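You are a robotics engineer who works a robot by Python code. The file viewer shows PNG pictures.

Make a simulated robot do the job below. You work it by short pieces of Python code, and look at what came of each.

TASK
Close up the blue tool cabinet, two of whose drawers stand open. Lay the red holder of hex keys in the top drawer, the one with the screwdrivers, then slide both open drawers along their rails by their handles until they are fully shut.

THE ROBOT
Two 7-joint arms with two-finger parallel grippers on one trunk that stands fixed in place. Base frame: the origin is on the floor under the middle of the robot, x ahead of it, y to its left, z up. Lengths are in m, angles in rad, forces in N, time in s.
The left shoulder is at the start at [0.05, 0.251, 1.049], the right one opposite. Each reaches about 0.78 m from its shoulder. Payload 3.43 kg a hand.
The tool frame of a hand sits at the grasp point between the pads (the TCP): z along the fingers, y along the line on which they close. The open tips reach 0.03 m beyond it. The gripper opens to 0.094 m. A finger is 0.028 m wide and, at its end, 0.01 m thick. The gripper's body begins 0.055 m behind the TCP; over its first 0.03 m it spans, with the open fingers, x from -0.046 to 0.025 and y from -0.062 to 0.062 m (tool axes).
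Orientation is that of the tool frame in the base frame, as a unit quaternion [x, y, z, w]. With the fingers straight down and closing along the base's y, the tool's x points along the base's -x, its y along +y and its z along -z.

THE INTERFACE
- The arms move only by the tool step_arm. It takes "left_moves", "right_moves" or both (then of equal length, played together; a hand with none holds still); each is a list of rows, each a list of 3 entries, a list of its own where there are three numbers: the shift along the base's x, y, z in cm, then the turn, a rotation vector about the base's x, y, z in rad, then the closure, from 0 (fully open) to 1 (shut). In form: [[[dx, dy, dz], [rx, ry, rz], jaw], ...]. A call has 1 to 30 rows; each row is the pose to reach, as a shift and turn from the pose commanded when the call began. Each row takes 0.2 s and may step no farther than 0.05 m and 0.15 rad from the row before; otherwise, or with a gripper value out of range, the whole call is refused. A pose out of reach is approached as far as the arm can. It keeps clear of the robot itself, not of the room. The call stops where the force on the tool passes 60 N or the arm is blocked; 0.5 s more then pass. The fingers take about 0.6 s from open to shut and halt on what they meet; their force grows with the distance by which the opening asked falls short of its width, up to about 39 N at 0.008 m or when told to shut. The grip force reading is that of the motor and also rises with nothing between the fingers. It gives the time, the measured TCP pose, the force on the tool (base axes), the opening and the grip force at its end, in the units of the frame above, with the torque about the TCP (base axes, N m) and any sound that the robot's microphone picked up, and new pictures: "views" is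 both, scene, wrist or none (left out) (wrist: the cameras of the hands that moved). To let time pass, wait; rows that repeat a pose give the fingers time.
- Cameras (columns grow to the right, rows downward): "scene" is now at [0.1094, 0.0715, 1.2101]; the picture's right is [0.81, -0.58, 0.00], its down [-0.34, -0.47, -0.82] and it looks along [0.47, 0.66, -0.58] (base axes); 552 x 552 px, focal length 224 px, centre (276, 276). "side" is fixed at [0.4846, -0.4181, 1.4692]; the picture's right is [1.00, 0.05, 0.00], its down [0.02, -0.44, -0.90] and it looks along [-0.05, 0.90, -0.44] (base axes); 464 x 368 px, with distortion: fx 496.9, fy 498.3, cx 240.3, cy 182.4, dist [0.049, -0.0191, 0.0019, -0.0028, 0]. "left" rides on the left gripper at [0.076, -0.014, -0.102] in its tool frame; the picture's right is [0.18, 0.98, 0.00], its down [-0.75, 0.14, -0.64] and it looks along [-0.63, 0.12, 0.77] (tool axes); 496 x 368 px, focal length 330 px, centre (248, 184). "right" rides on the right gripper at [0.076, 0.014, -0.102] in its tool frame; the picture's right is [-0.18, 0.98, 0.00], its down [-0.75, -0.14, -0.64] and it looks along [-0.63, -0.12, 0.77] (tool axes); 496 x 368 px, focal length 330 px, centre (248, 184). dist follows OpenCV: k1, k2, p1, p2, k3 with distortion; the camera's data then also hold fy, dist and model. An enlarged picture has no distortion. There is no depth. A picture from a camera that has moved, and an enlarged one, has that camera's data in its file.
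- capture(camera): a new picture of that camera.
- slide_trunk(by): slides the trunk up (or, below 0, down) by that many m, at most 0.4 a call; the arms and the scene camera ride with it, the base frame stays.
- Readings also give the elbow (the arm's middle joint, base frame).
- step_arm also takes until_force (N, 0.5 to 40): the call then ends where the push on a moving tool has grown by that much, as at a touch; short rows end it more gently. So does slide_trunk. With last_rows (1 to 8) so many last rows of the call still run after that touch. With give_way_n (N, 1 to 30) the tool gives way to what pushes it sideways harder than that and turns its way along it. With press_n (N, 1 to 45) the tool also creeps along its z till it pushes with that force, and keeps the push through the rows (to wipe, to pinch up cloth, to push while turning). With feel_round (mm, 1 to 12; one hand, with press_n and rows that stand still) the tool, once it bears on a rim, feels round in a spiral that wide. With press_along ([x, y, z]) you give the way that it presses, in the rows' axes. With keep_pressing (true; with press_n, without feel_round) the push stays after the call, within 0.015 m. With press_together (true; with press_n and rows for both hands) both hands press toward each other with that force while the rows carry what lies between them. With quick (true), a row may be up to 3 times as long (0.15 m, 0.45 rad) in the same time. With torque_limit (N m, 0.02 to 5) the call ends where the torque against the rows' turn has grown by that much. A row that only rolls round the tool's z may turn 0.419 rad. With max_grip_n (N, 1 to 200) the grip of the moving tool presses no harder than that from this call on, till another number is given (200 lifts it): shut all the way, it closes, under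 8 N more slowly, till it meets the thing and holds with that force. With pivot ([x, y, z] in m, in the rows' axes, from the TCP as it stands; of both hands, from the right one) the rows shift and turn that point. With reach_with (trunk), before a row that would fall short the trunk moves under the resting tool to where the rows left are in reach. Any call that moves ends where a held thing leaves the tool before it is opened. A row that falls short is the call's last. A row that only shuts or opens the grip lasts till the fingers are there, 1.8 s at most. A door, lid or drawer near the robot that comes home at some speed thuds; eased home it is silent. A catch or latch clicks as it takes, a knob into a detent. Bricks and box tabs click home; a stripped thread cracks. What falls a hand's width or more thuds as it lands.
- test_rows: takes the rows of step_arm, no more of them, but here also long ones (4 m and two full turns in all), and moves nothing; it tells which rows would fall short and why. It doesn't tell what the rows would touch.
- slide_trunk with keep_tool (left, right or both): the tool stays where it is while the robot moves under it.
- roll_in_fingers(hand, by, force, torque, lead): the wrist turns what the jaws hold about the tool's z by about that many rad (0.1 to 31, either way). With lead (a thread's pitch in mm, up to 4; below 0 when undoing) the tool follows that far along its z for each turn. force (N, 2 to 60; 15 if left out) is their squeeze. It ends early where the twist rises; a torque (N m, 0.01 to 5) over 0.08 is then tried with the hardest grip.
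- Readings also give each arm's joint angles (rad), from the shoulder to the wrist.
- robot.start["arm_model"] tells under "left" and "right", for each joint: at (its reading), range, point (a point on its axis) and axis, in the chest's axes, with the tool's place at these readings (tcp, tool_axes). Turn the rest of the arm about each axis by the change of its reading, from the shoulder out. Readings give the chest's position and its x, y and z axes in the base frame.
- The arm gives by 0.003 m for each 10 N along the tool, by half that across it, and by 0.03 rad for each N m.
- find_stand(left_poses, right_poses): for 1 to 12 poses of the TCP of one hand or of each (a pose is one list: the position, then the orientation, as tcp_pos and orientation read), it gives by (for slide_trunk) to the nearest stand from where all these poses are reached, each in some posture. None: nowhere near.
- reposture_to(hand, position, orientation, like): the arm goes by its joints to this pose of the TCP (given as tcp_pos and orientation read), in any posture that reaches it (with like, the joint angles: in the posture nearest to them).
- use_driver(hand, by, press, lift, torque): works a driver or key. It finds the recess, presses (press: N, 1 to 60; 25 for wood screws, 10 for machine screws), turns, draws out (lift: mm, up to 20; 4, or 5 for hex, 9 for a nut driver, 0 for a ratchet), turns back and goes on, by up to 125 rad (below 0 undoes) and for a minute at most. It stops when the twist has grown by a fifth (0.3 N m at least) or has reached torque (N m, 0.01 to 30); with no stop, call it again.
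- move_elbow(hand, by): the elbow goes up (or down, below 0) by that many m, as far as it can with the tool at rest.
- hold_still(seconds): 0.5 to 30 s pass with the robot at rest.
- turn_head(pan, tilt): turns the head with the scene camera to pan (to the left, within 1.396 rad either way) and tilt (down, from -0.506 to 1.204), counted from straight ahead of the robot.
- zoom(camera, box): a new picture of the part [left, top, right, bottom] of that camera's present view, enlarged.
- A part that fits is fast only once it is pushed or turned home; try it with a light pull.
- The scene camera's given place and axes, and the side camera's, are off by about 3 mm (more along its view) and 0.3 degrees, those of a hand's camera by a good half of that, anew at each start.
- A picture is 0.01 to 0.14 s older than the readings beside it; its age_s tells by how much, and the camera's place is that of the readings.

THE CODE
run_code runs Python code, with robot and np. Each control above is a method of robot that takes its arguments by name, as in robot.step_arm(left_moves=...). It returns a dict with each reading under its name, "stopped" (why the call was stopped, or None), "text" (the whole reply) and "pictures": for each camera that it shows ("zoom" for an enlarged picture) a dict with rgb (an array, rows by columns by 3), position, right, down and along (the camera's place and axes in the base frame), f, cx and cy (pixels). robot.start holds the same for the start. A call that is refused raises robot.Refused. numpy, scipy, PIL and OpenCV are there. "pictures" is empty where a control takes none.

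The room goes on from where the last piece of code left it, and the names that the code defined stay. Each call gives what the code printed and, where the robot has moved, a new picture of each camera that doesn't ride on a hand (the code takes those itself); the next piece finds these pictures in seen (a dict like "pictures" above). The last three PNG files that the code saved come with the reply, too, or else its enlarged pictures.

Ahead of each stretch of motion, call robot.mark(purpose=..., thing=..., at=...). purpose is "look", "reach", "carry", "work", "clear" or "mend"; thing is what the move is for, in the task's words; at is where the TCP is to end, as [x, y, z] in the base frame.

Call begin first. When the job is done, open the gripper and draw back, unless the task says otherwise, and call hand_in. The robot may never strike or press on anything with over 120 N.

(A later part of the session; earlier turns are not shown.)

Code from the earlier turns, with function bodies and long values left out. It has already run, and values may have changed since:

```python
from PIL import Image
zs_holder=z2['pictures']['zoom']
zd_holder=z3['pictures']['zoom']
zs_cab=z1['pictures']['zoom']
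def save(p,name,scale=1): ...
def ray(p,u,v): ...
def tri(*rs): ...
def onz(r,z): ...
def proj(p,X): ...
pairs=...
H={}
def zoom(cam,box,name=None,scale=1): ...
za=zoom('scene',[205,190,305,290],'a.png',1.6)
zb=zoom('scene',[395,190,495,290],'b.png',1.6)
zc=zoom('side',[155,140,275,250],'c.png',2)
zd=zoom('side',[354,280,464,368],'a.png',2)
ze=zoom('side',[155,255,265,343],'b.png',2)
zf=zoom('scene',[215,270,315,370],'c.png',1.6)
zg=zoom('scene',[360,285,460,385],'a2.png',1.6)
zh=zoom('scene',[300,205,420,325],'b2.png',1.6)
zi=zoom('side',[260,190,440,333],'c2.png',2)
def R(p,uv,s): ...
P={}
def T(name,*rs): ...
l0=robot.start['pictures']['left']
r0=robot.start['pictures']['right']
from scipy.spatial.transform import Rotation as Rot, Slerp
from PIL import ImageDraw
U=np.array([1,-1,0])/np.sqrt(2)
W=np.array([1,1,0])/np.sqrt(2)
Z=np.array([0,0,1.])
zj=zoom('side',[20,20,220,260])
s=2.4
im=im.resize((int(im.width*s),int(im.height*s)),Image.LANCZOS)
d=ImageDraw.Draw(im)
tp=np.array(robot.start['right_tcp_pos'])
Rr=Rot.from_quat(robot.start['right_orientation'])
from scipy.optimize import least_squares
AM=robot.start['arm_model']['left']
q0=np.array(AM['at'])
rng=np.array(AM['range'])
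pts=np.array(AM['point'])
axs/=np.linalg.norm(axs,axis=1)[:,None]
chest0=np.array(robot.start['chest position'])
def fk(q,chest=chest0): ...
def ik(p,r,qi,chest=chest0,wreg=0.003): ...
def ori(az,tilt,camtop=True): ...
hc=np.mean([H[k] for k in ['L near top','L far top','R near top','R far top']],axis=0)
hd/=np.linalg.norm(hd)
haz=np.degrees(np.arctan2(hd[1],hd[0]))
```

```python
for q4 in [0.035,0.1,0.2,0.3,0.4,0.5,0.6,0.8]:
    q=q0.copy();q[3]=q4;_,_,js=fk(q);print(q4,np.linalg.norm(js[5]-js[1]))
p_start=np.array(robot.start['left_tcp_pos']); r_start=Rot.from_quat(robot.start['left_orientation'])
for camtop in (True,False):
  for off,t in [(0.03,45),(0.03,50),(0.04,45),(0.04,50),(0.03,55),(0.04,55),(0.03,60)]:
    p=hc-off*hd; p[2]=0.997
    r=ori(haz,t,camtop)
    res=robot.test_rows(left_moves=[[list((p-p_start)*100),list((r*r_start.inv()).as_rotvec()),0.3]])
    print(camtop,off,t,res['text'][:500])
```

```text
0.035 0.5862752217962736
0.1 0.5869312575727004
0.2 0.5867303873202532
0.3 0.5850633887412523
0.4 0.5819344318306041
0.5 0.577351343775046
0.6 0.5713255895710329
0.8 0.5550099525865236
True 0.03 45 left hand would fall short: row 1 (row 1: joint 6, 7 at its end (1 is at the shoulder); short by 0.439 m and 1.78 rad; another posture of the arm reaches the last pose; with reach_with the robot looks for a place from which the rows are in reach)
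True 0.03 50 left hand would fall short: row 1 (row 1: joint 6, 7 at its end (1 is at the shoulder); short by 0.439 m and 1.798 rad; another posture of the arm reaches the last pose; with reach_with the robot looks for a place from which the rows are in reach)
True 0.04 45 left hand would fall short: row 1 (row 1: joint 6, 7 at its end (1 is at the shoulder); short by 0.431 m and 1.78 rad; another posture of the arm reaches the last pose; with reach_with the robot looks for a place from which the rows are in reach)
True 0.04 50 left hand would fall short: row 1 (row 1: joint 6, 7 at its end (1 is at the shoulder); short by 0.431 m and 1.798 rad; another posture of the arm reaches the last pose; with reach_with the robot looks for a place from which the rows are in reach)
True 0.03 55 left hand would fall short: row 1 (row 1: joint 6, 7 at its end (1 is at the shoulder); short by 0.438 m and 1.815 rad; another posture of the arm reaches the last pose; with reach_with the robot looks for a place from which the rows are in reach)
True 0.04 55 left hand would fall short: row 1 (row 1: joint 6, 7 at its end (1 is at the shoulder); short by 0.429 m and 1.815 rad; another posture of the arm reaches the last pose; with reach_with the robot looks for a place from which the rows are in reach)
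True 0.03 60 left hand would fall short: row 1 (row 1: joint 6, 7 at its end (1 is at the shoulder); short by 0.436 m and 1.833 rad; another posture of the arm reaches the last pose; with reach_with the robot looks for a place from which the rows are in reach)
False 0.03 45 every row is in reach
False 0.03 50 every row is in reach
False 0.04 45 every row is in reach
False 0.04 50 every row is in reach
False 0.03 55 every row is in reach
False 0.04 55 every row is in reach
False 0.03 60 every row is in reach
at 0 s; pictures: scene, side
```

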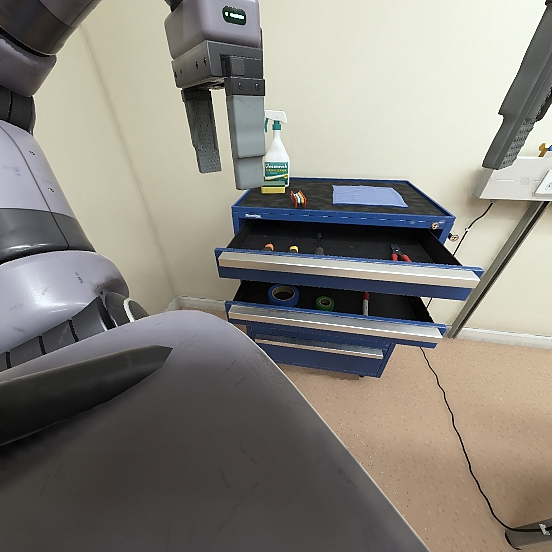

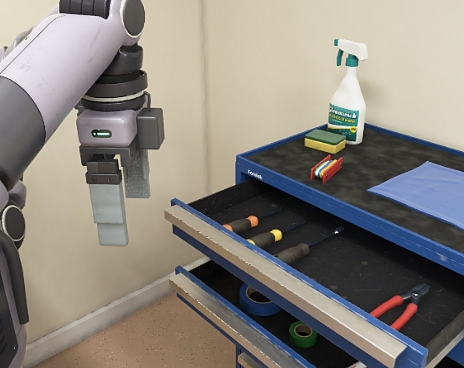

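```python
TILT=48
def cab(u,w,z): return u*U+w*W+z*Z
def tocab(p): p=np.array(p); return np.array([p@U,p@W,p[2]])
cmd={'p':p_start.copy(),'r':r_start,'jaw':0.0}
def mkrows(poses):
    rows=[];pp,pr=cmd['p'],cmd['r'];mx=[0,0]
    for p,r,j in poses:
        mx[0]=max(mx[0],np.linalg.norm(p-pp));mx[1]=max(mx[1],(r*pr.inv()).magnitude());pp,pr=p,r
        rows.append([[float(x) for x in (p-cmd['p'])*100],[float(x) for x in (r*cmd['r'].inv()).as_rotvec()],float(j)])
    print('rows',len(rows),'max step',np.round(mx,4))
    return rows
def show(res):
    print('stopped:',res['stopped'])
    print(res['text'])
    print('cab coords',tocab(res['left_tcp_pos']),'force cab',tocab(res['left_force']))
def go(poses,**kw):
    res=robot.step_arm(left_moves=mkrows(poses),**kw)
    cmd['p'],cmd['r'],cmd['jaw']=poses[-1][0].copy(),poses[-1][1],poses[-1][2]
    show(res)
    print('err mm',(np.array(res['left_tcp_pos'])-cmd['p'])*1000,'rad',(Rot.from_quat(res['left_orientation'])*cmd['r'].inv()).as_rotvec())
    return res
sm=lambda s: np.clip(s,0,1)**2*(3-2*np.clip(s,0,1))
pg=hc-0.032*hd; pg[2]=0.996
rg=ori(haz,TILT)
ppre=pg-0.035*hd+0.06*Z
tax=np.cross(-Z,hd)
rdown=ori(haz,0)
d=(rdown*r_start.inv()).as_rotvec(); tot=d[2]+2*np.pi
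corr=(rdown*(Rot.from_rotvec(Z*tot)*r_start).inv()).as_rotvec()
N=30;poses1=[]
for i in range(1,N+1):
    s=i/N
    sr=np.interp(i,[0,1,29,30],[0,0.5/29,28.5/29,1])
    r=Rot.from_rotvec(tax*np.radians(TILT)*sr)*Rot.from_rotvec(corr*sr)*Rot.from_rotvec(Z*tot*sr)*r_start
    e=0.5*s+0.5*sm(s)
    poses1.append((p_start+(ppre-p_start)*e,r,0.25*sm(s*2-1)))
print((poses1[-1][1]*rg.inv()).magnitude())
print(robot.test_rows(left_moves=mkrows(poses1))['text'])
print(robot.test_rows(left_moves=mkrows(poses1[1::2]+[(pg,rg,0.25),(pg+0.03*Z-0.005*hd,rg,0.25)]))['text'])
q=q0.copy()
for i,(p,r,j) in enumerate(poses1):
    q,e=ik(p,r,q)
    if i%4==1: print(i,q.round(2),round(e,4),fk(q)[2][3])
T('sponge near corner',R(zs_holder,(206,226),1),R(zd_holder,(268,141),1)); print(tocab(P['sponge near corner']))
```

```text
4.20934145542537e-16
rows 30 max step [0.0203 0.1471]
left hand would fall short: row 23 (row 23: joint 7 at its end (1 is at the shoulder); short by 0.011 m and 3.63 rad; another posture of the arm reaches the last pose; with reach_with the robot looks for a place from which the rows are in reach)
rows 17 max step [0.0695 0.2941]
left hand would fall short: row 12 (row 12: joint 7 at its end (1 is at the shoulder); short by 0.02 m and 3.526 rad; another posture of the arm reaches the last pose; with reach_with the robot looks for a place from which the rows are in reach)
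1 [ 0.23  2.24  0.55  1.87 -0.67  1.97 -2.31] 0.0 [0.0244 0.4795 1.24  ]
5 [ 0.22  2.32  0.38  1.84 -0.81  1.84 -1.91] 0.0 [0.0239 0.4643 1.2566]
9 [ 0.13  2.41  0.24  1.77 -0.94  1.64 -1.49] 0.0 [0.0412 0.4476 1.2738]
13 [-0.03  2.49  0.13  1.64 -1.02  1.43 -1.02] 0.0 [0.0779 0.4316 1.2854]
17 [-0.24  2.55  0.06  1.46 -1.05  1.22 -0.52] 0.0 [0.1283 0.4171 1.2848]
21 [-0.46  2.57  0.07  1.24 -1.1   1.08  0.01] 0.0 [0.1806 0.4134 1.2635]
25 [-0.68  2.57  0.12  1.   -1.16  0.99  0.56] 0.0 [0.2249 0.4124 1.2303]
29 [-0.87  2.57  0.2   0.8  -1.23  0.93  1.05] 0.0 [0.2557 0.4111 1.1962]
sponge near corner [0.6707 0.7962 0.9649] [0.0011 0.0011]
[-0.0888  1.0373  0.9649]
at 0 s; pictures: scene, side
```

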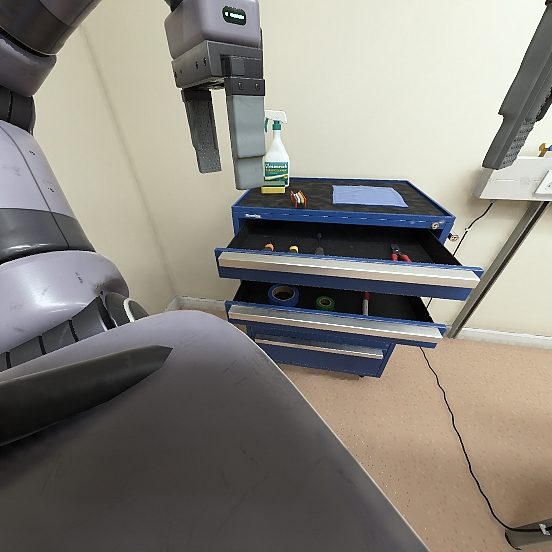

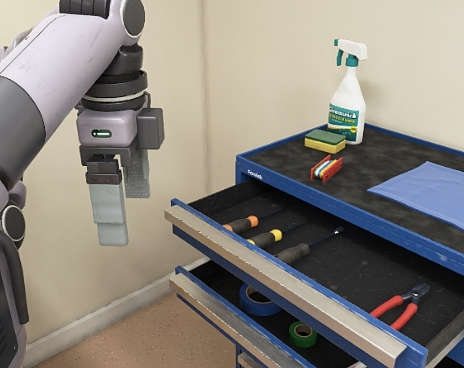

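```python
def mkrows(poses):
    rows=[];pp,pr=cmd['p'],cmd['r'];mx=[0,0,0];pv=np.zeros(3)
    for p,r,j in poses:
        mx[0]=max(mx[0],np.linalg.norm(p-pp));mx[1]=max(mx[1],(r*pr.inv()).magnitude());pp,pr=p,r
        v=(r*cmd['r'].inv()).as_rotvec();n=np.linalg.norm(v)
        if n>1e-6:
            v2=v*(1-2*np.pi/n)
            if np.linalg.norm(v2-pv)<np.linalg.norm(v-pv): v=v2
        mx[2]=max(mx[2],np.linalg.norm(v-pv));pv=v
        rows.append([[float(x) for x in (p-cmd['p'])*100],[float(x) for x in v],float(j)])
    print('rows',len(rows),'max step',np.round(mx,4))
    return rows
print(robot.test_rows(left_moves=mkrows(poses1))['text'])
rp=ori(45,TILT)
def rh(tilt,roll): return ori(45,tilt)*Rot.from_rotvec([0,0,np.radians(roll)])
base=poses1[1::2]+[(pg,rg,0.25),(pg+0.03*Z-0.005*hd,rg,0.25),(cab(0.16,0.715,1.0),rp,1),(cab(0.16,0.715,0.94),rp,1),(cab(0.16,0.76,0.89),rp,1),(cab(0.16,0.68,0.99),rp,0.4)]
for roll in (90,-90):
  for u in (0.1,0.03):
    r=rh(90,roll); print(roll,u,'camera side',tocab(r.apply([1,0,0])))
    ex=[(cab(u,0.52,0.96),r,0.4),(cab(u,0.56,0.918),r,0.4),(cab(u,0.79,0.918),r,0.4),(cab(u,0.52,0.85),r,0.4),(cab(u,0.52,0.732),r,0.4),(cab(u,0.79,0.732),r,0.4)]
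    print(robot.test_rows(left_moves=mkrows(base+ex))['text'])
```

```text
rows 30 max step [0.0203 0.1471 0.2091]
every row is in reach
90 0.1 camera side [ 1. -0.  0.]
rows 27 max step [0.2784 1.6996 2.2037]
left hand would fall short: row 20, 22, 23, 24, 25, 26, 27 (row 20: joint 1, 2 at its end (1 is at the shoulder); short by 0.012 m and 0.0 rad; another posture of the arm reaches the last pose; with reach_with the robot looks for a place from which the rows are in reach)
90 0.03 camera side [ 1. -0.  0.]
rows 27 max step [0.2784 1.6996 2.2037]
left hand would fall short: row 20, 22, 23, 25, 26, 27 (row 20: joint 1, 2 at its end (1 is at the shoulder); short by 0.012 m and 0.0 rad; another posture of the arm reaches the last pose; with reach_with the robot looks for a place from which the rows are in reach)
-90 0.1 camera side [-1.  0.  0.]
rows 27 max step [0.2784 1.6996 3.7775]
left hand would fall short: row 20, 22, 23, 24, 25, 26, 27 (row 20: joint 1, 2 at its end (1 is at the shoulder); short by 0.012 m and 0.0 rad; another posture of the arm reaches the last pose; with reach_with the robot looks for a place from which the rows are in reach)
-90 0.03 camera side [-1.  0.  0.]
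rows 27 max step [0.2784 1.6996 3.7775]
left hand would fall short: row 20, 22, 23, 24, 25, 26, 27 (row 20: joint 1, 2 at its end (1 is at the shoulder); short by 0.012 m and 0.0 rad; another posture of the arm reaches the last pose; with reach_with the robot looks for a place from which the rows are in reach)
at 0 s; pictures: scene, side
```

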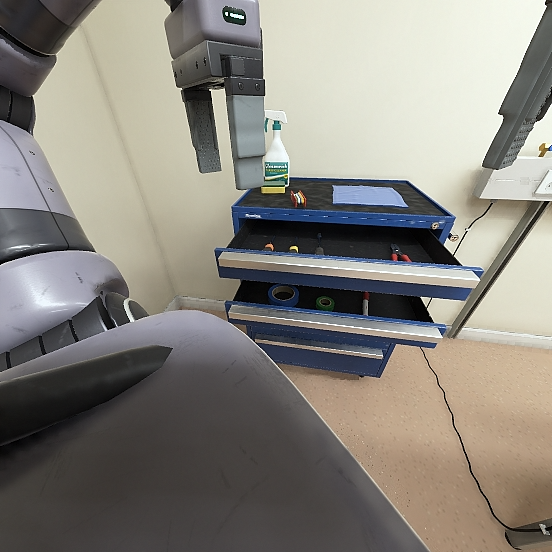

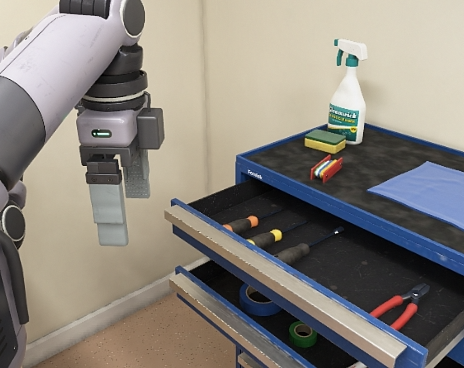

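```python
rs=np.random.RandomState(0);sols=[]
for i in range(150):
    qi=rng[:,0]+rs.rand(7)*(rng[:,1]-rng[:,0])
    q,e=ik(ppre,rg,qi,wreg=1e-4)
    if e<1e-3 and q[1]<1.57: sols.append(q)
sols.sort(key=lambda q:(q[5]>0,fk(q)[2][3][2]))
for q in sols:
    path=np.array([fk(q0+(q-q0)*s)[0] for s in np.linspace(0,1,21)])
    dd=(ppre-p_start)/np.linalg.norm(ppre-p_start)
    dev=np.linalg.norm(np.cross(path-p_start,dd),axis=1).max()
    print(q.round(2),'elbow',fk(q)[2][3].round(2),'dev %.2f zmin %.2f zmax %.2f ymin %.2f ymax %.2f'%(dev,path[:,2].min(),path[:,2].max(),path[:,1].min(),path[:,1].max()))
```

```text
ev 0.30 zmin 1.06 zmax 1.39 ymin 0.33 ymax 0.75
[ 1.51  0.73 -0.68  0.79  0.26 -1.5  -2.4 ] elbow [0.28 0.44 1.05] dev 0.30 zmin 1.06 zmax 1.39 ymin 0.33 ymax 0.75
[ 1.53  0.75 -0.76  0.79  0.32 -1.49 -2.38] elbow [0.28 0.45 1.05] dev 0.29 zmin 1.06 zmax 1.38 ymin 0.33 ymax 0.75
[ 1.53  0.75 -0.76  0.79  0.32 -1.49 -2.38] elbow [0.28 0.45 1.05] dev 0.29 zmin 1.06 zmax 1.38 ymin 0.33 ymax 0.75
[ 1.54  0.76 -0.78  0.79  0.33 -1.49 -2.37] elbow [0.28 0.45 1.06] dev 0.29 zmin 1.06 zmax 1.38 ymin 0.33 ymax 0.75
[ 1.54  0.76 -0.8   0.79  0.34 -1.49 -2.37] elbow [0.28 0.45 1.06] dev 0.29 zmin 1.06 zmax 1.38 ymin 0.33 ymax 0.75
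[ 1.61  0.8  -1.    0.79  0.49 -1.46 -2.31] elbow [0.27 0.45 1.07] dev 0.27 zmin 1.06 zmax 1.37 ymin 0.33 ymax 0.73
[ 1.6   0.14  0.97  0.79 -1.3  -1.18 -2.95] elbow [0.34 0.31 1.07] dev 0.46 zmin 1.06 zmax 1.46 ymin 0.33 ymax 0.88
[ 1.66  0.82 -1.12  0.79  0.58 -1.44 -2.28] elbow [0.27 0.46 1.08] dev 0.26 zmin 1.06 zmax 1.36 ymin 0.33 ymax 0.73
[ 1.68  0.82 -1.18  0.79  0.61 -1.43 -2.26] elbow [0.26 0.46 1.08] dev 0.26 zmin 1.06 zmax 1.36 ymin 0.33 ymax 0.72
[ 1.81  0.84 -1.49  0.79  0.81 -1.37 -2.19] elbow [0.26 0.46 1.1 ] dev 0.23 zmin 1.05 zmax 1.34 ymin 0.33 ymax 0.70
[ 1.85  0.85 -1.58  0.79  0.87 -1.35 -2.17] elbow [0.26 0.46 1.11] dev 0.22 zmin 1.05 zmax 1.33 ymin 0.33 ymax 0.69
[ 1.85  0.85 -1.59  0.79  0.88 -1.35 -2.17] elbow [0.26 0.46 1.11] dev 0.22 zmin 1.05 zmax 1.33 ymin 0.33 ymax 0.69
[ 1.85  0.85 -1.6   0.79  0.88 -1.35 -2.17] elbow [0.25 0.46 1.11] dev 0.22 zmin 1.05 zmax 1.33 ymin 0.33 ymax 0.69
[ 1.76  0.07  1.38  0.79 -1.72 -1.   -2.97] elbow [0.34 0.29 1.11] dev 0.51 zmin 1.04 zmax 1.46 ymin 0.33 ymax 0.91
[ 1.88  0.84 -1.66  0.79  0.93 -1.33 -2.16] elbow [0.25 0.46 1.11] dev 0.22 zmin 1.05 zmax 1.32 ymin 0.33 ymax 0.68
[ 1.82  0.07  1.51  0.79 -1.87 -0.95 -2.95] elbow [0.34 0.29 1.12] dev 0.53 zmin 1.03 zmax 1.46 ymin 0.33 ymax 0.91
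[ 1.96  0.84 -1.84  0.79  1.04 -1.29 -2.13] elbow [0.25 0.46 1.12] dev 0.20 zmin 1.05 zmax 1.31 ymin 0.33 ymax 0.67
[ 2.    0.83 -1.95  0.79  1.11 -1.26 -2.11] elbow [0.25 0.46 1.13] dev 0.19 zmin 1.04 zmax 1.30 ymin 0.33 ymax 0.65
[ 2.06  0.81 -2.1   0.79  1.22 -1.22 -2.09] elbow [0.25 0.46 1.14] dev 0.17 zmin 1.03 zmax 1.29 ymin 0.33 ymax 0.64
[ 2.09  0.79 -2.2   0.79  1.28 -1.19 -2.08] elbow [0.25 0.45 1.15] dev 0.17 zmin 1.02 zmax 1.29 ymin 0.33 ymax 0.62
[ 2.15  0.75 -2.37  0.79  1.41 -1.14 -2.07] elbow [0.25 0.45 1.16] dev 0.15 zmin 1.01 zmax 1.27 ymin 0.33 ymax 0.62
[ 2.19  0.72 -2.51  0.79  1.52 -1.09 -2.06] elbow [0.25 0.44 1.17] dev 0.14 zmin 0.99 zmax 1.26 ymin 0.33 ymax 0.62
[ 2.21  0.7  -2.57  0.79  1.56 -1.07 -2.06] elbow [0.25 0.44 1.17] dev 0.13 zmin 0.99 zmax 1.26 ymin 0.33 ymax 0.62
[ 2.11  0.16  2.25  0.79 -2.84 -0.72 -2.65] elbow [0.31 0.32 1.19] dev 0.62 zmin 0.92 zmax 1.47 ymin 0.33 ymax 0.93
[ 1.41  0.52 -0.07  0.8   2.86  1.5   0.5 ] elbow [0.31 0.4  1.03] dev 0.38 zmin 1.06 zmax 1.35 ymin 0.32 ymax 0.79
[ 1.41  0.52 -0.07  0.8   2.86  1.5   0.5 ] elbow [0.31 0.4  1.03] dev 0.38 zmin 1.06 zmax 1.35 ymin 0.32 ymax 0.79
[ 1.41  0.52 -0.07  0.8   2.86  1.5   0.5 ] elbow [0.31 0.4  1.03] dev 0.38 zmin 1.06 zmax 1.35 ymin 0.32 ymax 0.79
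[1.42 0.4  0.24 0.8  2.56 1.44 0.38] elbow [0.32 0.37 1.03] dev 0.39 zmin 1.05 zmax 1.34 ymin 0.32 ymax 0.79
[1.42 0.39 0.26 0.8  2.54 1.44 0.38] elbow [0.32 0.37 1.03] dev 0.39 zmin 1.05 zmax 1.34 ymin 0.32 ymax 0.79
[1.45 0.32 0.43 0.8  2.37 1.39 0.31] elbow [0.33 0.35 1.03] dev 0.40 zmin 1.05 zmax 1.33 ymin 0.32 ymax 0.79
[1.45 0.31 0.44 0.8  2.36 1.39 0.31] elbow [0.33 0.35 1.03] dev 0.40 zmin 1.05 zmax 1.33 ymin 0.32 ymax 0.79
[1.46 0.29 0.49 0.8  2.31 1.37 0.3 ] elbow [0.33 0.35 1.03] dev 0.40 zmin 1.05 zmax 1.33 ymin 0.32 ymax 0.79
[1.52 0.21 0.72 0.8  2.08 1.28 0.23] elbow [0.34 0.33 1.05] dev 0.42 zmin 1.04 zmax 1.33 ymin 0.32 ymax 0.79
[ 1.52  0.74 -0.71  0.8  -2.86  1.5   0.75] elbow [0.28 0.44 1.05] dev 0.15 zmin 1.00 zmax 1.19 ymin 0.33 ymax 0.66
[ 1.52  0.74 -0.71  0.8  -2.86  1.5   0.75] elbow [0.28 0.44 1.05] dev 0.15 zmin 1.00 zmax 1.19 ymin 0.33 ymax 0.66
[ 1.52  0.74 -0.71  0.8  -2.86  1.5   0.75] elbow [0.28 0.44 1.05] dev 0.15 zmin 1.00 zmax 1.19 ymin 0.33 ymax 0.66
[ 1.52  0.74 -0.71  0.8  -2.86  1.5   0.75] elbow [0.28 0.44 1.05] dev 0.15 zmin 1.00 zmax 1.19 ymin 0.33 ymax 0.66
[1.55 0.18 0.82 0.8  1.98 1.24 0.21] elbow [0.34 0.32 1.06] dev 0.42 zmin 1.03 zmax 1.33 ymin 0.32 ymax 0.79
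[1.56 0.17 0.84 0.8  1.97 1.24 0.21] elbow [0.34 0.32 1.06] dev 0.42 zmin 1.03 zmax 1.33 ymin 0.32 ymax 0.79
[1.57 0.16 0.88 0.8  1.93 1.22 0.2 ] elbow [0.34 0.32 1.06] dev 0.43 zmin 1.03 zmax 1.33 ymin 0.32 ymax 0.79
[ 1.58  0.78 -0.9   0.8  -2.72  1.48  0.81] elbow [0.27 0.45 1.06] dev 0.14 zmin 1.00 zmax 1.19 ymin 0.33 ymax 0.65
[ 1.58  0.78 -0.91  0.8  -2.72  1.48  0.81] elbow [0.27 0.45 1.06] dev 0.14 zmin 1.00 zmax 1.19 ymin 0.33 ymax 0.65
[ 1.58  0.79 -0.91  0.8  -2.71  1.47  0.81] elbow [0.27 0.45 1.06] dev 0.14 zmin 0.99 zmax 1.19 ymin 0.33 ymax 0.65
[ 1.61  0.8  -0.98  0.8  -2.66  1.46  0.83] elbow [0.27 0.45 1.07] dev 0.14 zmin 0.99 zmax 1.19 ymin 0.33 ymax 0.65
[1.64 0.12 1.06 0.8  1.75 1.14 0.18] elbow [0.34 0.3  1.08] dev 0.44 zmin 1.02 zmax 1.33 ymin 0.32 ymax 0.80
[1.66 0.11 1.13 0.8  1.68 1.11 0.17] elbow [0.34 0.3  1.08] dev 0.44 zmin 1.02 zmax 1.33 ymin 0.32 ymax 0.80
[1.68 0.1  1.19 0.8  1.62 1.09 0.17] elbow [0.34 0.3  1.09] dev 0.45 zmin 1.01 zmax 1.33 ymin 0.32 ymax 0.80
[1.69 0.09 1.19 0.8  1.62 1.09 0.17] elbow [0.34 0.3  1.09] dev 0.45 zmin 1.01 zmax 1.33 ymin 0.32 ymax 0.80
[1.69 0.09 1.2  0.8  1.6  1.08 0.17] elbow [0.34 0.3  1.09] dev 0.45 zmin 1.01 zmax 1.33 ymin 0.32 ymax 0.80
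[1.7  0.09 1.21 0.8  1.59 1.08 0.17] elbow [0.34 0.3  1.09] dev 0.45 zmin 1.01 zmax 1.33 ymin 0.32 ymax 0.80
[ 1.78  0.84 -1.41  0.8  -2.37  1.39  0.94] elbow [0.26 0.46 1.1 ] dev 0.13 zmin 0.97 zmax 1.18 ymin 0.33 ymax 0.62
[1.74 0.08 1.32 0.8  1.48 1.03 0.17] elbow [0.34 0.29 1.1 ] dev 0.46 zmin 1.00 zmax 1.34 ymin 0.32 ymax 0.80
[1.78 0.07 1.41 0.8  1.38 0.99 0.18] elbow [0.34 0.29 1.11] dev 0.47 zmin 0.99 zmax 1.34 ymin 0.32 ymax 0.80
[1.78 0.07 1.43 0.8  1.37 0.98 0.18] elbow [0.34 0.29 1.11] dev 0.47 zmin 0.99 zmax 1.34 ymin 0.32 ymax 0.80
[1.81 0.07 1.48 0.8  1.31 0.96 0.19] elbow [0.34 0.29 1.12] dev 0.47 zmin 0.98 zmax 1.34 ymin 0.32 ymax 0.80
[1.87 0.07 1.64 0.8  1.13 0.89 0.22] elbow [0.33 0.29 1.14] dev 0.49 zmin 0.97 zmax 1.34 ymin 0.32 ymax 0.80
[ 2.1   0.79 -2.21  0.8  -1.85  1.19  1.06] elbow [0.25 0.45 1.15] dev 0.17 zmin 0.91 zmax 1.18 ymin 0.33 ymax 0.62
[ 2.16  0.75 -2.4   0.8  -1.72  1.13  1.08] elbow [0.25 0.45 1.16] dev 0.19 zmin 0.89 zmax 1.18 ymin 0.33 ymax 0.62
[ 2.21  0.7  -2.57  0.8  -1.58  1.07  1.08] elbow [0.25 0.44 1.17] dev 0.21 zmin 0.88 zmax 1.18 ymin 0.33 ymax 0.62
[ 2.21  0.7  -2.57  0.8  -1.58  1.07  1.08] elbow [0.25 0.44 1.17] dev 0.21 zmin 0.88 zmax 1.18 ymin 0.33 ymax 0.62
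[ 2.21  0.7  -2.57  0.8  -1.58  1.07  1.08] elbow [0.25 0.44 1.17] dev 0.21 zmin 0.88 zmax 1.18 ymin 0.33 ymax 0.62
[ 2.21  0.7  -2.57  0.8  -1.58  1.07  1.08] elbow [0.25 0.44 1.17] dev 0.21 zmin 0.88 zmax 1.18 ymin 0.33 ymax 0.62
[2.08 0.13 2.15 0.8  0.45 0.73 0.43] elbow [0.31 0.31 1.18] dev 0.53 zmin 0.92 zmax 1.35 ymin 0.32 ymax 0.80
[2.12 0.17 2.27 0.8  0.27 0.72 0.51] elbow [0.31 0.32 1.19] dev 0.54 zmin 0.90 zmax 1.36 ymin 0.32 ymax 0.79
[2.16 0.2  2.38 0.8  0.1  0.71 0.58] elbow [0.3  0.32 1.2 ] dev 0.55 zmin 0.89 zmax 1.36 ymin 0.32 ymax 0.79
[2.16 0.21 2.41 0.8  0.05 0.71 0.6 ] elbow [0.3  0.33 1.2 ] dev 0.55 zmin 0.89 zmax 1.36 ymin 0.32 ymax 0.79
[ 2.21  0.26  2.57  0.8  -0.19  0.71  0.71] elbow [0.29 0.34 1.2 ] dev 0.56 zmin 0.87 zmax 1.36 ymin 0.32 ymax 0.79
[ 2.21  0.26  2.57  0.8  -0.19  0.71  0.71] elbow [0.29 0.34 1.2 ] dev 0.56 zmin 0.87 zmax 1.36 ymin 0.32 ymax 0.79
[ 2.21  0.26  2.57  0.8  -0.19  0.71  0.71] elbow [0.29 0.34 1.2 ] dev 0.56 zmin 0.87 zmax 1.36 ymin 0.32 ymax 0.79
[ 2.21  0.26  2.57  0.8  -0.19  0.71  0.71] elbow [0.29 0.34 1.2 ] dev 0.56 zmin 0.87 zmax 1.36 ymin 0.32 ymax 0.79
at 0 s; pictures: none, as the robot has not moved
```

```python
ppre=pg-0.055*hd+0.09*Z
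for seed in ([1.85,0.85,-1.58,0.79,0.87,-1.35,-2.17],[2.0,0.83,-1.95,0.79,1.11,-1.26,-2.11],[2.15,0.8,-2.15,0.79,1.25,-1.2,-2.1]):
    q1,e=ik(ppre,rg,np.array(seed)); print('q1',q1.round(2),e,fk(q1)[2][3])
    dd=(ppre-p_start)/np.linalg.norm(ppre-p_start)
    for s in np.linspace(0,1,11):
        p,r,js=fk(q0+(q1-q0)*s); print('  ',round(s,1),tocab(p).round(3),'dev %.3f'%np.linalg.norm(np.cross(p-p_start,dd)),'wrist',tocab(js[5]).round(2),'elbow',js[3].round(2))
q1,e=ik(ppre,rg,np.array([2.0,0.83,-1.95,0.79,1.11,-1.26,-2.11]))
def simseq(q,seq,chest=chest0):
    p0,r0_,_=fk(q,chest)
    for p,r in seq:
        sl=Slerp([0,1],Rot.concatenate([r0_,r]));em=0
        for s in np.linspace(0,1,9)[1:]:
            q,e=ik(p0+(p-p0)*s,sl(s),q,chest);em=max(em,e)
        print(tocab(p).round(3),q.round(2),'err %.4f'%em,'elbow',fk(q,chest)[2][3].round(2),tocab(fk(q,chest)[2][3]).round(2))
        p0,r0_=p,r
    return q
qq=simseq(q1,[(pg,rg),(cab(0.16,0.715,1.0),rp),(cab(0.16,0.76,0.89),rp),(cab(0.16,0.68,0.99),rp)])
for roll in (90,-90):
    r=rh(90,roll);u=0.1;print(roll)
    simseq(qq,[(cab(u,0.52,0.96),r),(cab(u,0.56,0.918),r),(cab(u,0.79,0.918),r),(cab(u,0.52,0.85),r),(cab(u,0.52,0.732),r),(cab(u,0.79,0.732),r)])
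```

```text
q1 [ 1.91  0.86 -1.58  0.87  0.87 -1.45 -2.16] 1.146530705864068e-05 [0.249  0.4641 1.1182]
   0.0 [-0.072  0.399  1.182] dev 0.000 wrist [-0.07  0.4   1.37] elbow [0.03 0.48 1.23]
   0.1 [-0.037  0.424  1.209] dev 0.046 wrist [-0.14  0.46  1.37] elbow [0.01 0.51 1.19]
   0.2 [-0.023  0.474  1.266] dev 0.106 wrist [-0.19  0.51  1.34] elbow [0.01 0.53 1.15]
   0.3 [-0.04   0.552  1.32 ] dev 0.168 wrist [-0.23  0.57  1.3 ] elbow [0.02 0.54 1.11]
   0.4 [-0.072  0.652  1.34 ] dev 0.211 wrist [-0.24  0.62  1.25] elbow [0.04 0.55 1.08]
   0.5 [-0.096  0.754  1.317] dev 0.218 wrist [-0.22  0.66  1.21] elbow [0.08 0.55 1.05]
   0.6 [-0.095  0.839  1.259] dev 0.187 wrist [-0.18  0.69  1.17] elbow [0.12 0.54 1.04]
   0.7 [-0.069  0.891  1.187] dev 0.127 wrist [-0.13  0.71  1.16] elbow [0.16 0.53 1.04]
   0.8 [-0.036  0.905  1.125] dev 0.062 wrist [-0.07  0.72  1.16] elbow [0.2  0.51 1.06]
   0.9 [-0.012  0.886  1.088] dev 0.016 wrist [-0.01  0.72  1.18] elbow [0.23 0.49 1.08]
   1.0 [-0.006  0.844  1.086] dev 0.000 wrist [0.03 0.71 1.21] elbow [0.25 0.46 1.12]
q1 [ 2.08  0.84 -1.95  0.87  1.1  -1.35 -2.1 ] 1.2905533011669157e-05 [0.2412 0.4605 1.1454]
   0.0 [-0.072  0.399  1.182] dev 0.000 wrist [-0.07  0.4   1.37] elbow [0.03 0.48 1.23]
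   0.1 [-0.041  0.423  1.206] dev 0.040 wrist [-0.14  0.46  1.36] elbow [0.01 0.51 1.19]
   0.2 [-0.027  0.475  1.257] dev 0.096 wrist [-0.2   0.52  1.33] elbow [0.01 0.53 1.15]
   0.3 [-0.039  0.557  1.302] dev 0.152 wrist [-0.23  0.58  1.28] elbow [0.02 0.54 1.11]
   0.4 [-0.061  0.66   1.313] dev 0.185 wrist [-0.23  0.63  1.23] elbow [0.05 0.55 1.07]
   0.5 [-0.069  0.762  1.281] dev 0.179 wrist [-0.2   0.67  1.18] elbow [0.08 0.55 1.05]
   0.6 [-0.052  0.842  1.218] dev 0.135 wrist [-0.15  0.7   1.15] elbow [0.12 0.54 1.04]
   0.7 [-0.02   0.887  1.148] dev 0.072 wrist [-0.1   0.71  1.14] elbow [0.16 0.53 1.05]
   0.8 [0.008 0.896 1.094] dev 0.020 wrist [-0.05  0.72  1.14] elbow [0.2  0.51 1.07]
   0.9 [0.013 0.88  1.071] dev 0.016 wrist [-0.    0.72  1.17] elbow [0.23 0.49 1.1 ]
   1.0 [-0.006  0.844  1.086] dev 0.000 wrist [0.03 0.71 1.21] elbow [0.24 0.46 1.15]
q1 [ 2.17  0.8  -2.17  0.87  1.25 -1.28 -2.07] 1.2498957640923549e-05 [0.2382 0.4548 1.1621]
   0.0 [-0.072  0.399  1.182] dev 0.000 wrist [-0.07  0.4   1.37] elbow [0.03 0.48 1.23]
   0.1 [-0.043  0.423  1.203] dev 0.037 wrist [-0.14  0.47  1.36] elbow [0.01 0.51 1.19]
   0.2 [-0.029  0.476  1.251] dev 0.090 wrist [-0.2   0.53  1.32] elbow [0.01 0.53 1.15]
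   0.3 [-0.038  0.56   1.291] dev 0.141 wrist [-0.22  0.59  1.27] elbow [0.02 0.54 1.1 ]
   0.4 [-0.052  0.664  1.295] dev 0.167 wrist [-0.22  0.64  1.21] elbow [0.05 0.55 1.07]
   0.5 [-0.049  0.765  1.257] dev 0.153 wrist [-0.19  0.68  1.16] elbow [0.09 0.55 1.05]
   0.6 [-0.022  0.841  1.191] dev 0.103 wrist [-0.14  0.7   1.13] elbow [0.13 0.54 1.04]
   0.7 [0.014 0.881 1.122] dev 0.046 wrist [-0.08  0.72  1.12] elbow [0.17 0.53 1.05]
   0.8 [0.036 0.889 1.073] dev 0.035 wrist [-0.03  0.72  1.13] elbow [0.2  0.51 1.08]
   0.9 [0.029 0.875 1.058] dev 0.036 wrist [0.01 0.72 1.16] elbow [0.23 0.48 1.12]
   1.0 [-0.006  0.844  1.086] dev 0.000 wrist [0.03 0.71 1.21] elbow [0.24 0.45 1.16]
[-0.02   0.897  0.996] [ 1.83  0.76 -1.93  0.56  1.16 -1.09 -2.18] err 0.0000 elbow [0.27 0.44 1.1 ] [-0.12  0.51  1.1 ]
[0.16  0.715 1.   ] [ 1.97  0.73 -1.94  1.39  1.04 -1.4  -1.67] err 0.0000 elbow [0.27 0.44 1.13] [-0.12  0.5   1.13]
[0.16 0.76 0.89] [ 1.74  0.69 -2.    1.2   0.94 -1.16 -1.61] err 0.0000 elbow [0.29 0.43 1.08] [-0.1   0.51  1.08]
[0.16 0.68 0.99] [ 1.98  0.75 -1.94  1.54  1.02 -1.47 -1.56] err 0.0000 elbow [0.26 0.44 1.13] [-0.13  0.5   1.13]
90
[0.1  0.52 0.96] [ 2.18  0.32 -2.57  2.27  0.8  -2.01 -2.03] err 0.0065 elbow [0.3  0.33 1.2 ] [-0.03  0.45  1.2 ]
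[0.1   0.56  0.918] [ 1.98  0.47 -2.57  2.14  0.52 -2.01 -2.14] err 0.0081 elbow [0.31 0.38 1.14] [-0.05  0.48  1.14]
[0.1   0.79  0.918] [ 1.86  0.68 -2.56  1.4   0.23 -1.3  -2.39] err 0.0000 elbow [0.28 0.43 1.1 ] [-0.1   0.51  1.1 ]
[0.1  0.52 0.85] [ 1.82  0.32 -2.57  2.08  0.65 -2.01 -1.96] err 0.0254 elbow [0.33 0.33 1.1 ] [-0.    0.47  1.1 ]
[0.1   0.52  0.732] [ 1.41  0.27 -2.57  1.71  0.44 -2.01 -1.91] err 0.0267 elbow [0.33 0.32 0.98] [0.01 0.46 0.98]
[0.1   0.79  0.732] [ 1.28  0.42 -2.56  0.8   0.21 -1.2  -2.11] err 0.0015 elbow [0.31 0.36 0.95] [-0.04  0.48  0.95]
-90
[0.1  0.52 0.96] [ 2.17  0.32 -2.57  2.27  0.8  -2.01  1.12] err 0.0064 elbow [0.3  0.33 1.2 ] [-0.03  0.45  1.2 ]
[0.1   0.56  0.918] [ 1.98  0.47 -2.57  2.14  0.52 -2.01  1.01] err 0.0080 elbow [0.31 0.38 1.14] [-0.05  0.48  1.14]
[0.1   0.79  0.918] [ 1.86  0.68 -2.56  1.4   0.23 -1.3   0.75] err 0.0000 elbow [0.28 0.43 1.1 ] [-0.1   0.51  1.1 ]
[0.1  0.52 0.85] [ 1.82  0.32 -2.57  2.07  0.65 -2.01  1.19] err 0.0254 elbow [0.33 0.33 1.1 ] [-0.    0.47  1.1 ]
[0.1   0.52  0.732] [ 1.4   0.27 -2.57  1.71  0.44 -2.01  1.23] err 0.0267 elbow [0.33 0.32 0.98] [0.01 0.46 0.98]
[0.1   0.79  0.732] [ 1.28  0.42 -2.56  0.8   0.21 -1.2   1.03] err 0.0014 elbow [0.31 0.36 0.95] [-0.04  0.48  0.95]
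at 0 s; pictures: none, as the robot has not moved
```

```python
robot.mark(purpose='reach',thing='red holder of hex keys',at=[float(x) for x in pg])
res=robot.reposture_to(hand='left',position=[float(x) for x in ppre],orientation=[float(x) for x in rg.as_quat()],like=[float(x) for x in q1])
show(res)
cmd['p'],cmd['r']=ppre.copy(),rg
print('err',(np.array(res['left_tcp_pos'])-ppre)*1000,(Rot.from_quat(res['left_orientation'])*rg.inv()).as_rotvec())
l1=robot.capture(camera='left')['pictures']['left']
def overlay(p,points,name,s=2):
    im=Image.fromarray(p['rgb']); im=im.resize((int(im.width*s),int(im.height*s)),Image.LANCZOS); d=ImageDraw.Draw(im)
    for X in points:
        u,v=proj(p,X)*s; d.ellipse([u-2,v-2,u+2,v+2],fill='cyan')
    im.save(name)
overlay(l1,list(H.values()),'a.png')
```

```text
stopped: None
clock: 4.8
left_tcp_pos: [0.592, 0.6008, 1.0864]
left_orientation: [0.792, 0.456, 0.352, -0.203]
left_force: [0.5, -0.3, 0.6]
left_ft_torque: [0.04, 0.01, -0.02]
left_grip_width: 0.0941
left_grip_force: 0.0
left_joint angles: [2.033, 0.84, -1.854, 0.862, 1.044, -1.375, -2.115]
left_elbow: [0.2427, 0.4573, 1.1407]
right_tcp_pos: [0.3343, 0.0671, 1.2128]
right_orientation: [0.0, 1.0, 0.0, 0.0]
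right_force: [-0.2, 0.8, -0.2]
right_ft_torque: [0.0, -0.02, 0.02]
right_grip_width: 0.0938
right_grip_force: 0.0
right_joint angles: [2.431, -0.211, -1.504, 0.813, -0.819, 2.009, -1.911]
right_elbow: [0.2354, -0.1691, 1.2688]
trunk travel left (down, up): [-0.264, 0.167]
chest position: [0.0008, 0.0012, 1.0487]
chest axes: [[1.0, 0.0, 0.0001], [0.0, 1.0, 0.0], [-0.0001, 0.0, 1.0]]
head pan, tilt: [0.949, 0.618]
cab coords [-0.0062  0.8434  1.0864] force cab [0.5657 0.1414 0.6   ]
err [-0.5457 -0.4552  0.4   ] [-0.0006  0.001   0.0037]
at 5 s; pictures: scene, side, a.png
```

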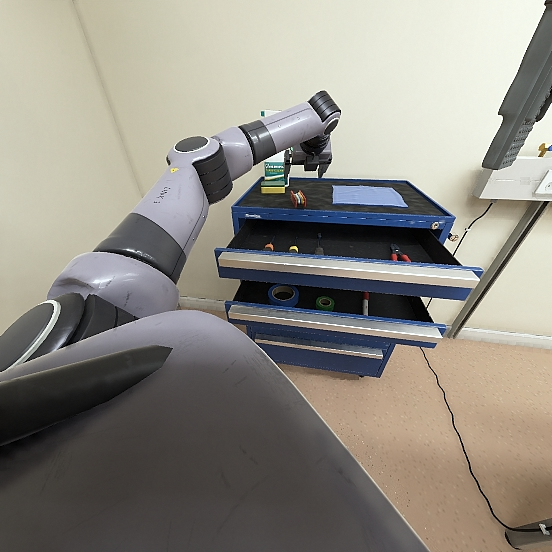

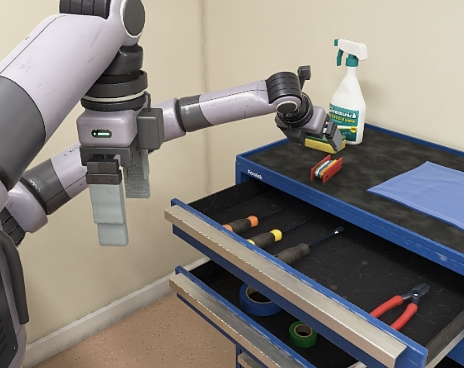

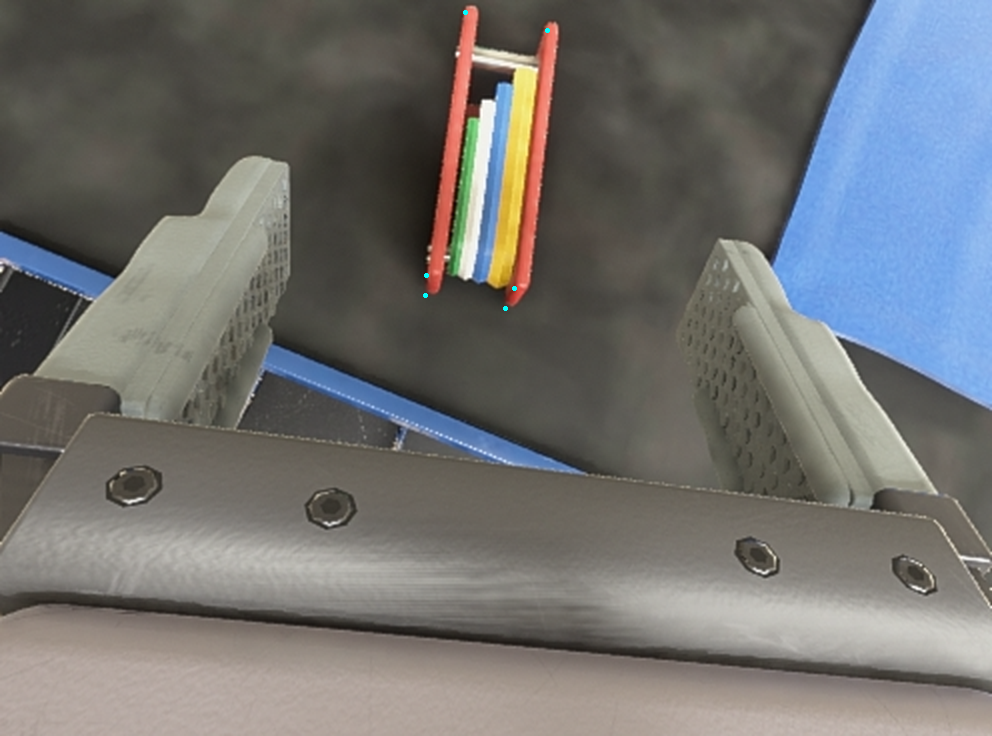

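```python
hp={'L near top':(435,276),'L far top':(471,9),'R near top':(523,287),'R far top':(552,25)}
H2={}
for k,uv in hp.items():
    a,b=pairs[k]
    x,e=tri(ray(zs_holder,*a),ray(zd_holder,*b),R(l1,uv,2),R(l1,uv,2)); H2[k]=onz(R(l1,uv,2),x[2]); print(k,x,e,H2[k])
hc2=np.mean(list(H2.values()),axis=0); hd2=H2['L far top']+H2['R far top']-H2['L near top']-H2['R near top'];hd2[2]=0;hd2/=np.linalg.norm(hd2)
print(hc2,np.degrees(np.arctan2(hd2[1],hd2[0])))
def tips(res):
    p=np.array(res['left_tcp_pos']);r=Rot.from_quat(res['left_orientation']);w=res['left_grip_width']/2
    return [p+r.apply([x,y,0.03]) for x in (-0.014,0.014) for y in (-w,w,-w-0.01,w+0.01)]
overlay(zoom('side',[270,95,380,190]),tips(res),'a.png')
overlay(zoom('scene',[265,135,345,215]),tips(res),'b.png',1.6)
```

```text
L near top [0.5988 0.6399 0.9894] [0.0023 0.0018 0.0014 0.0014] [0.6001 0.6394 0.9894]
L far top [0.6501 0.7287 0.9891] [0.0017 0.002  0.0009 0.0009] [0.6511 0.7286 0.9891]
R near top [0.6263 0.6251 0.9889] [0.0023 0.0024 0.0014 0.0014] [0.6277 0.6247 0.9889]
R far top [0.6765 0.7129 0.9899] [0.0016 0.0024 0.0008 0.0008] [0.6775 0.713  0.9899]
[0.6391 0.6764 0.9893] 60.41774336614987
at 5 s; pictures: a.png, b.png
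```

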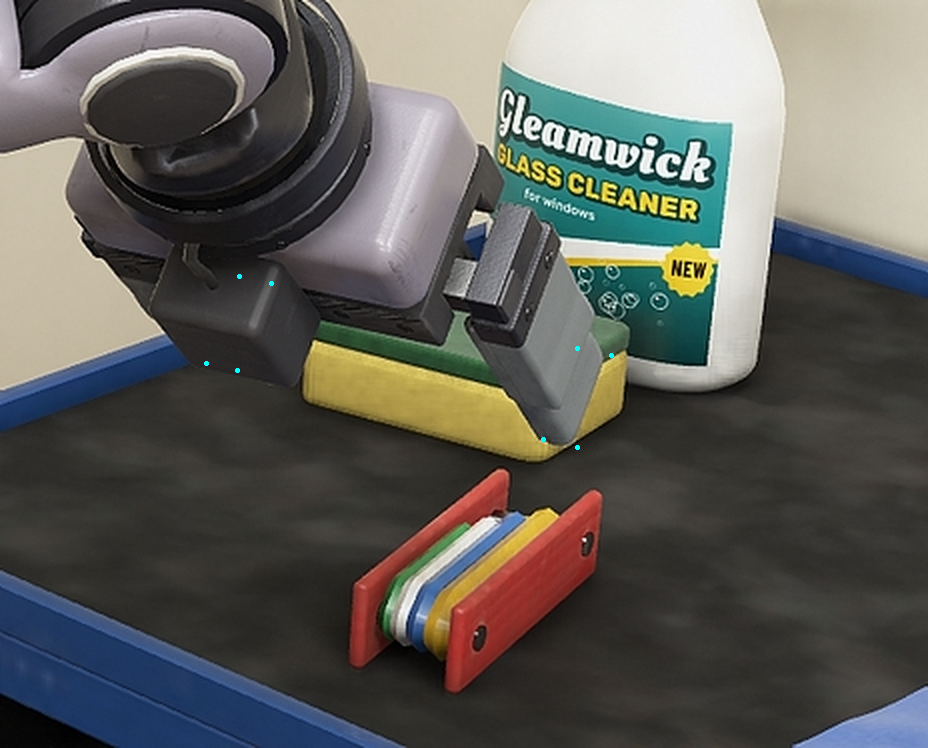

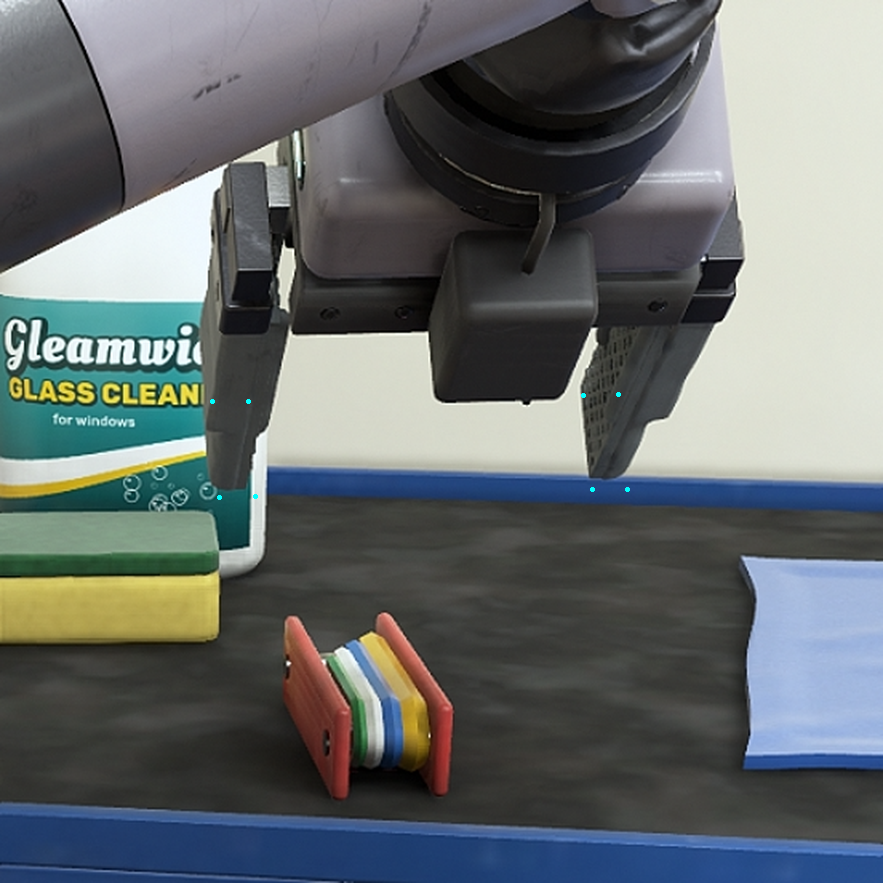

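```python
haz=60.2; hd=np.array([np.cos(np.radians(haz)),np.sin(np.radians(haz)),0]); TILT=49
hc=np.array([0.6385,0.6764,0.9893])
pg=hc-0.026*hd; pg[2]=0.995
rg_old=rg; rg=ori(haz,TILT)
def line(p1,r1,j1,n,p0=None,r0=None,j0=None,ease=sm):
    p0=cmd['p'] if p0 is None else p0; r0=cmd['r'] if r0 is None else r0; j0=cmd['jaw'] if j0 is None else j0
    sl=Slerp([0,1],Rot.concatenate([r0,r1]))
    return [(p0+(p1-p0)*ease(i/n),sl(ease(i/n)),j0+(j1-j0)*min(1,1.5*i/n)) for i in range(1,n+1)]
poses=line(pg,rg,0.3,9)
t=robot.test_rows(left_moves=mkrows(poses))['text']; print(t)
if 'every row' in t:
    robot.mark(purpose='reach',thing='red holder of hex keys',at=[float(x) for x in pg])
    res=go(poses,views='wrist')
    if res['stopped'] is None and np.linalg.norm(res['left_force'])<4 and np.linalg.norm(np.array(res['left_tcp_pos'])-pg)<0.004:
        res=go([(pg,rg,1.0)],views='wrist')
    save(res['pictures']['left'],'a.png',2)
    zoom('side',[280,115,380,200],'b.png',2)
```

```text
rows 9 max step [0.0183 0.0033 0.0033]
every row is in reach
rows 9 max step [0.0183 0.0033 0.0033]
stopped: None
clock: 7.2
left_tcp_pos: [0.6241, 0.655, 0.9941]
left_orientation: [0.789, 0.456, 0.357, -0.207]
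left_force: [0.2, -0.9, 0.1]
left_ft_torque: [-0.04, 0.01, 0.01]
left_grip_width: 0.0662
left_grip_force: 0.1
left_joint angles: [1.768, 0.723, -1.798, 0.456, 1.082, -1.072, -2.231]
left_elbow: [0.2821, 0.4338, 1.0914]
right_tcp_pos: [0.3344, 0.0671, 1.2128]
right_orientation: [0.0, 1.0, 0.0, 0.0]
right_force: [-0.2, -0.1, -0.4]
right_ft_torque: [-0.02, -0.02, 0.02]
right_grip_width: 0.0938
right_grip_force: 0.1
right_joint angles: [2.431, -0.211, -1.504, 0.813, -0.819, 2.009, -1.911]
right_elbow: [0.2354, -0.1691, 1.2688]
left joints allow a turn about the tool's z of: [0.698, -5.236]
trunk travel left (down, up): [-0.264, 0.167]
chest position: [0.0009, 0.0012, 1.0487]
chest axes: [[1.0, 0.0, 0.0], [0.0, 1.0, 0.0], [0.0, 0.0, 1.0]]
head pan, tilt: [0.949, 0.618]
cab coords [-0.0218  0.9045  0.9941] force cab [ 0.7778 -0.495   0.1   ]
err mm [-1.4787  1.1619 -0.9   ] rad [-0.0036  0.0033 -0.0021]
rows 1 max step [0. 0. 0.]
stopped: None
clock: 8.4
left_tcp_pos: [0.6243, 0.6547, 0.9941]
left_orientation: [0.788, 0.456, 0.358, -0.206]
left_force: [0.8, 0.3, 0.6]
left_mean force: [-0.26, 0.03, -0.16]
left_ft_torque: [0.02, -0.01, 0.0]
left_grip_width: 0.0395
left_grip_force: 39.0
left_joint angles: [1.768, 0.724, -1.798, 0.459, 1.082, -1.072, -2.229]
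left_elbow: [0.2824, 0.431, 1.0892]
right_tcp_pos: [0.3344, 0.0672, 1.2128]
right_orientation: [0.0, 1.0, 0.0, 0.0]
right_force: [0.4, 0.1, 0.2]
right_mean force: [0.14, 0.14, 0.11]
right_ft_torque: [0.02, 0.01, 0.01]
right_grip_width: 0.0938
right_grip_force: 0.1
right_joint angles: [2.431, -0.211, -1.504, 0.813, -0.819, 2.009, -1.911]
right_elbow: [0.2354, -0.1691, 1.2688]
left joints allow a turn about the tool's z of: [0.698, -5.236]
trunk travel left (down, up): [-0.264, 0.167]
chest position: [0.0009, 0.0012, 1.0487]
chest axes: [[1.0, 0.0, 0.0], [0.0, 1.0, 0.0], [0.0, 0.0, 1.0]]
head pan, tilt: [0.949, 0.618]
cab coords [-0.0215  0.9044  0.9941] force cab [0.3536 0.7778 0.6   ]
err mm [-1.2787  0.8619 -0.9   ] rad [-0.0039  0.0001 -0.0023]
at 8 s; pictures: scene, side, a.png, b.png
```

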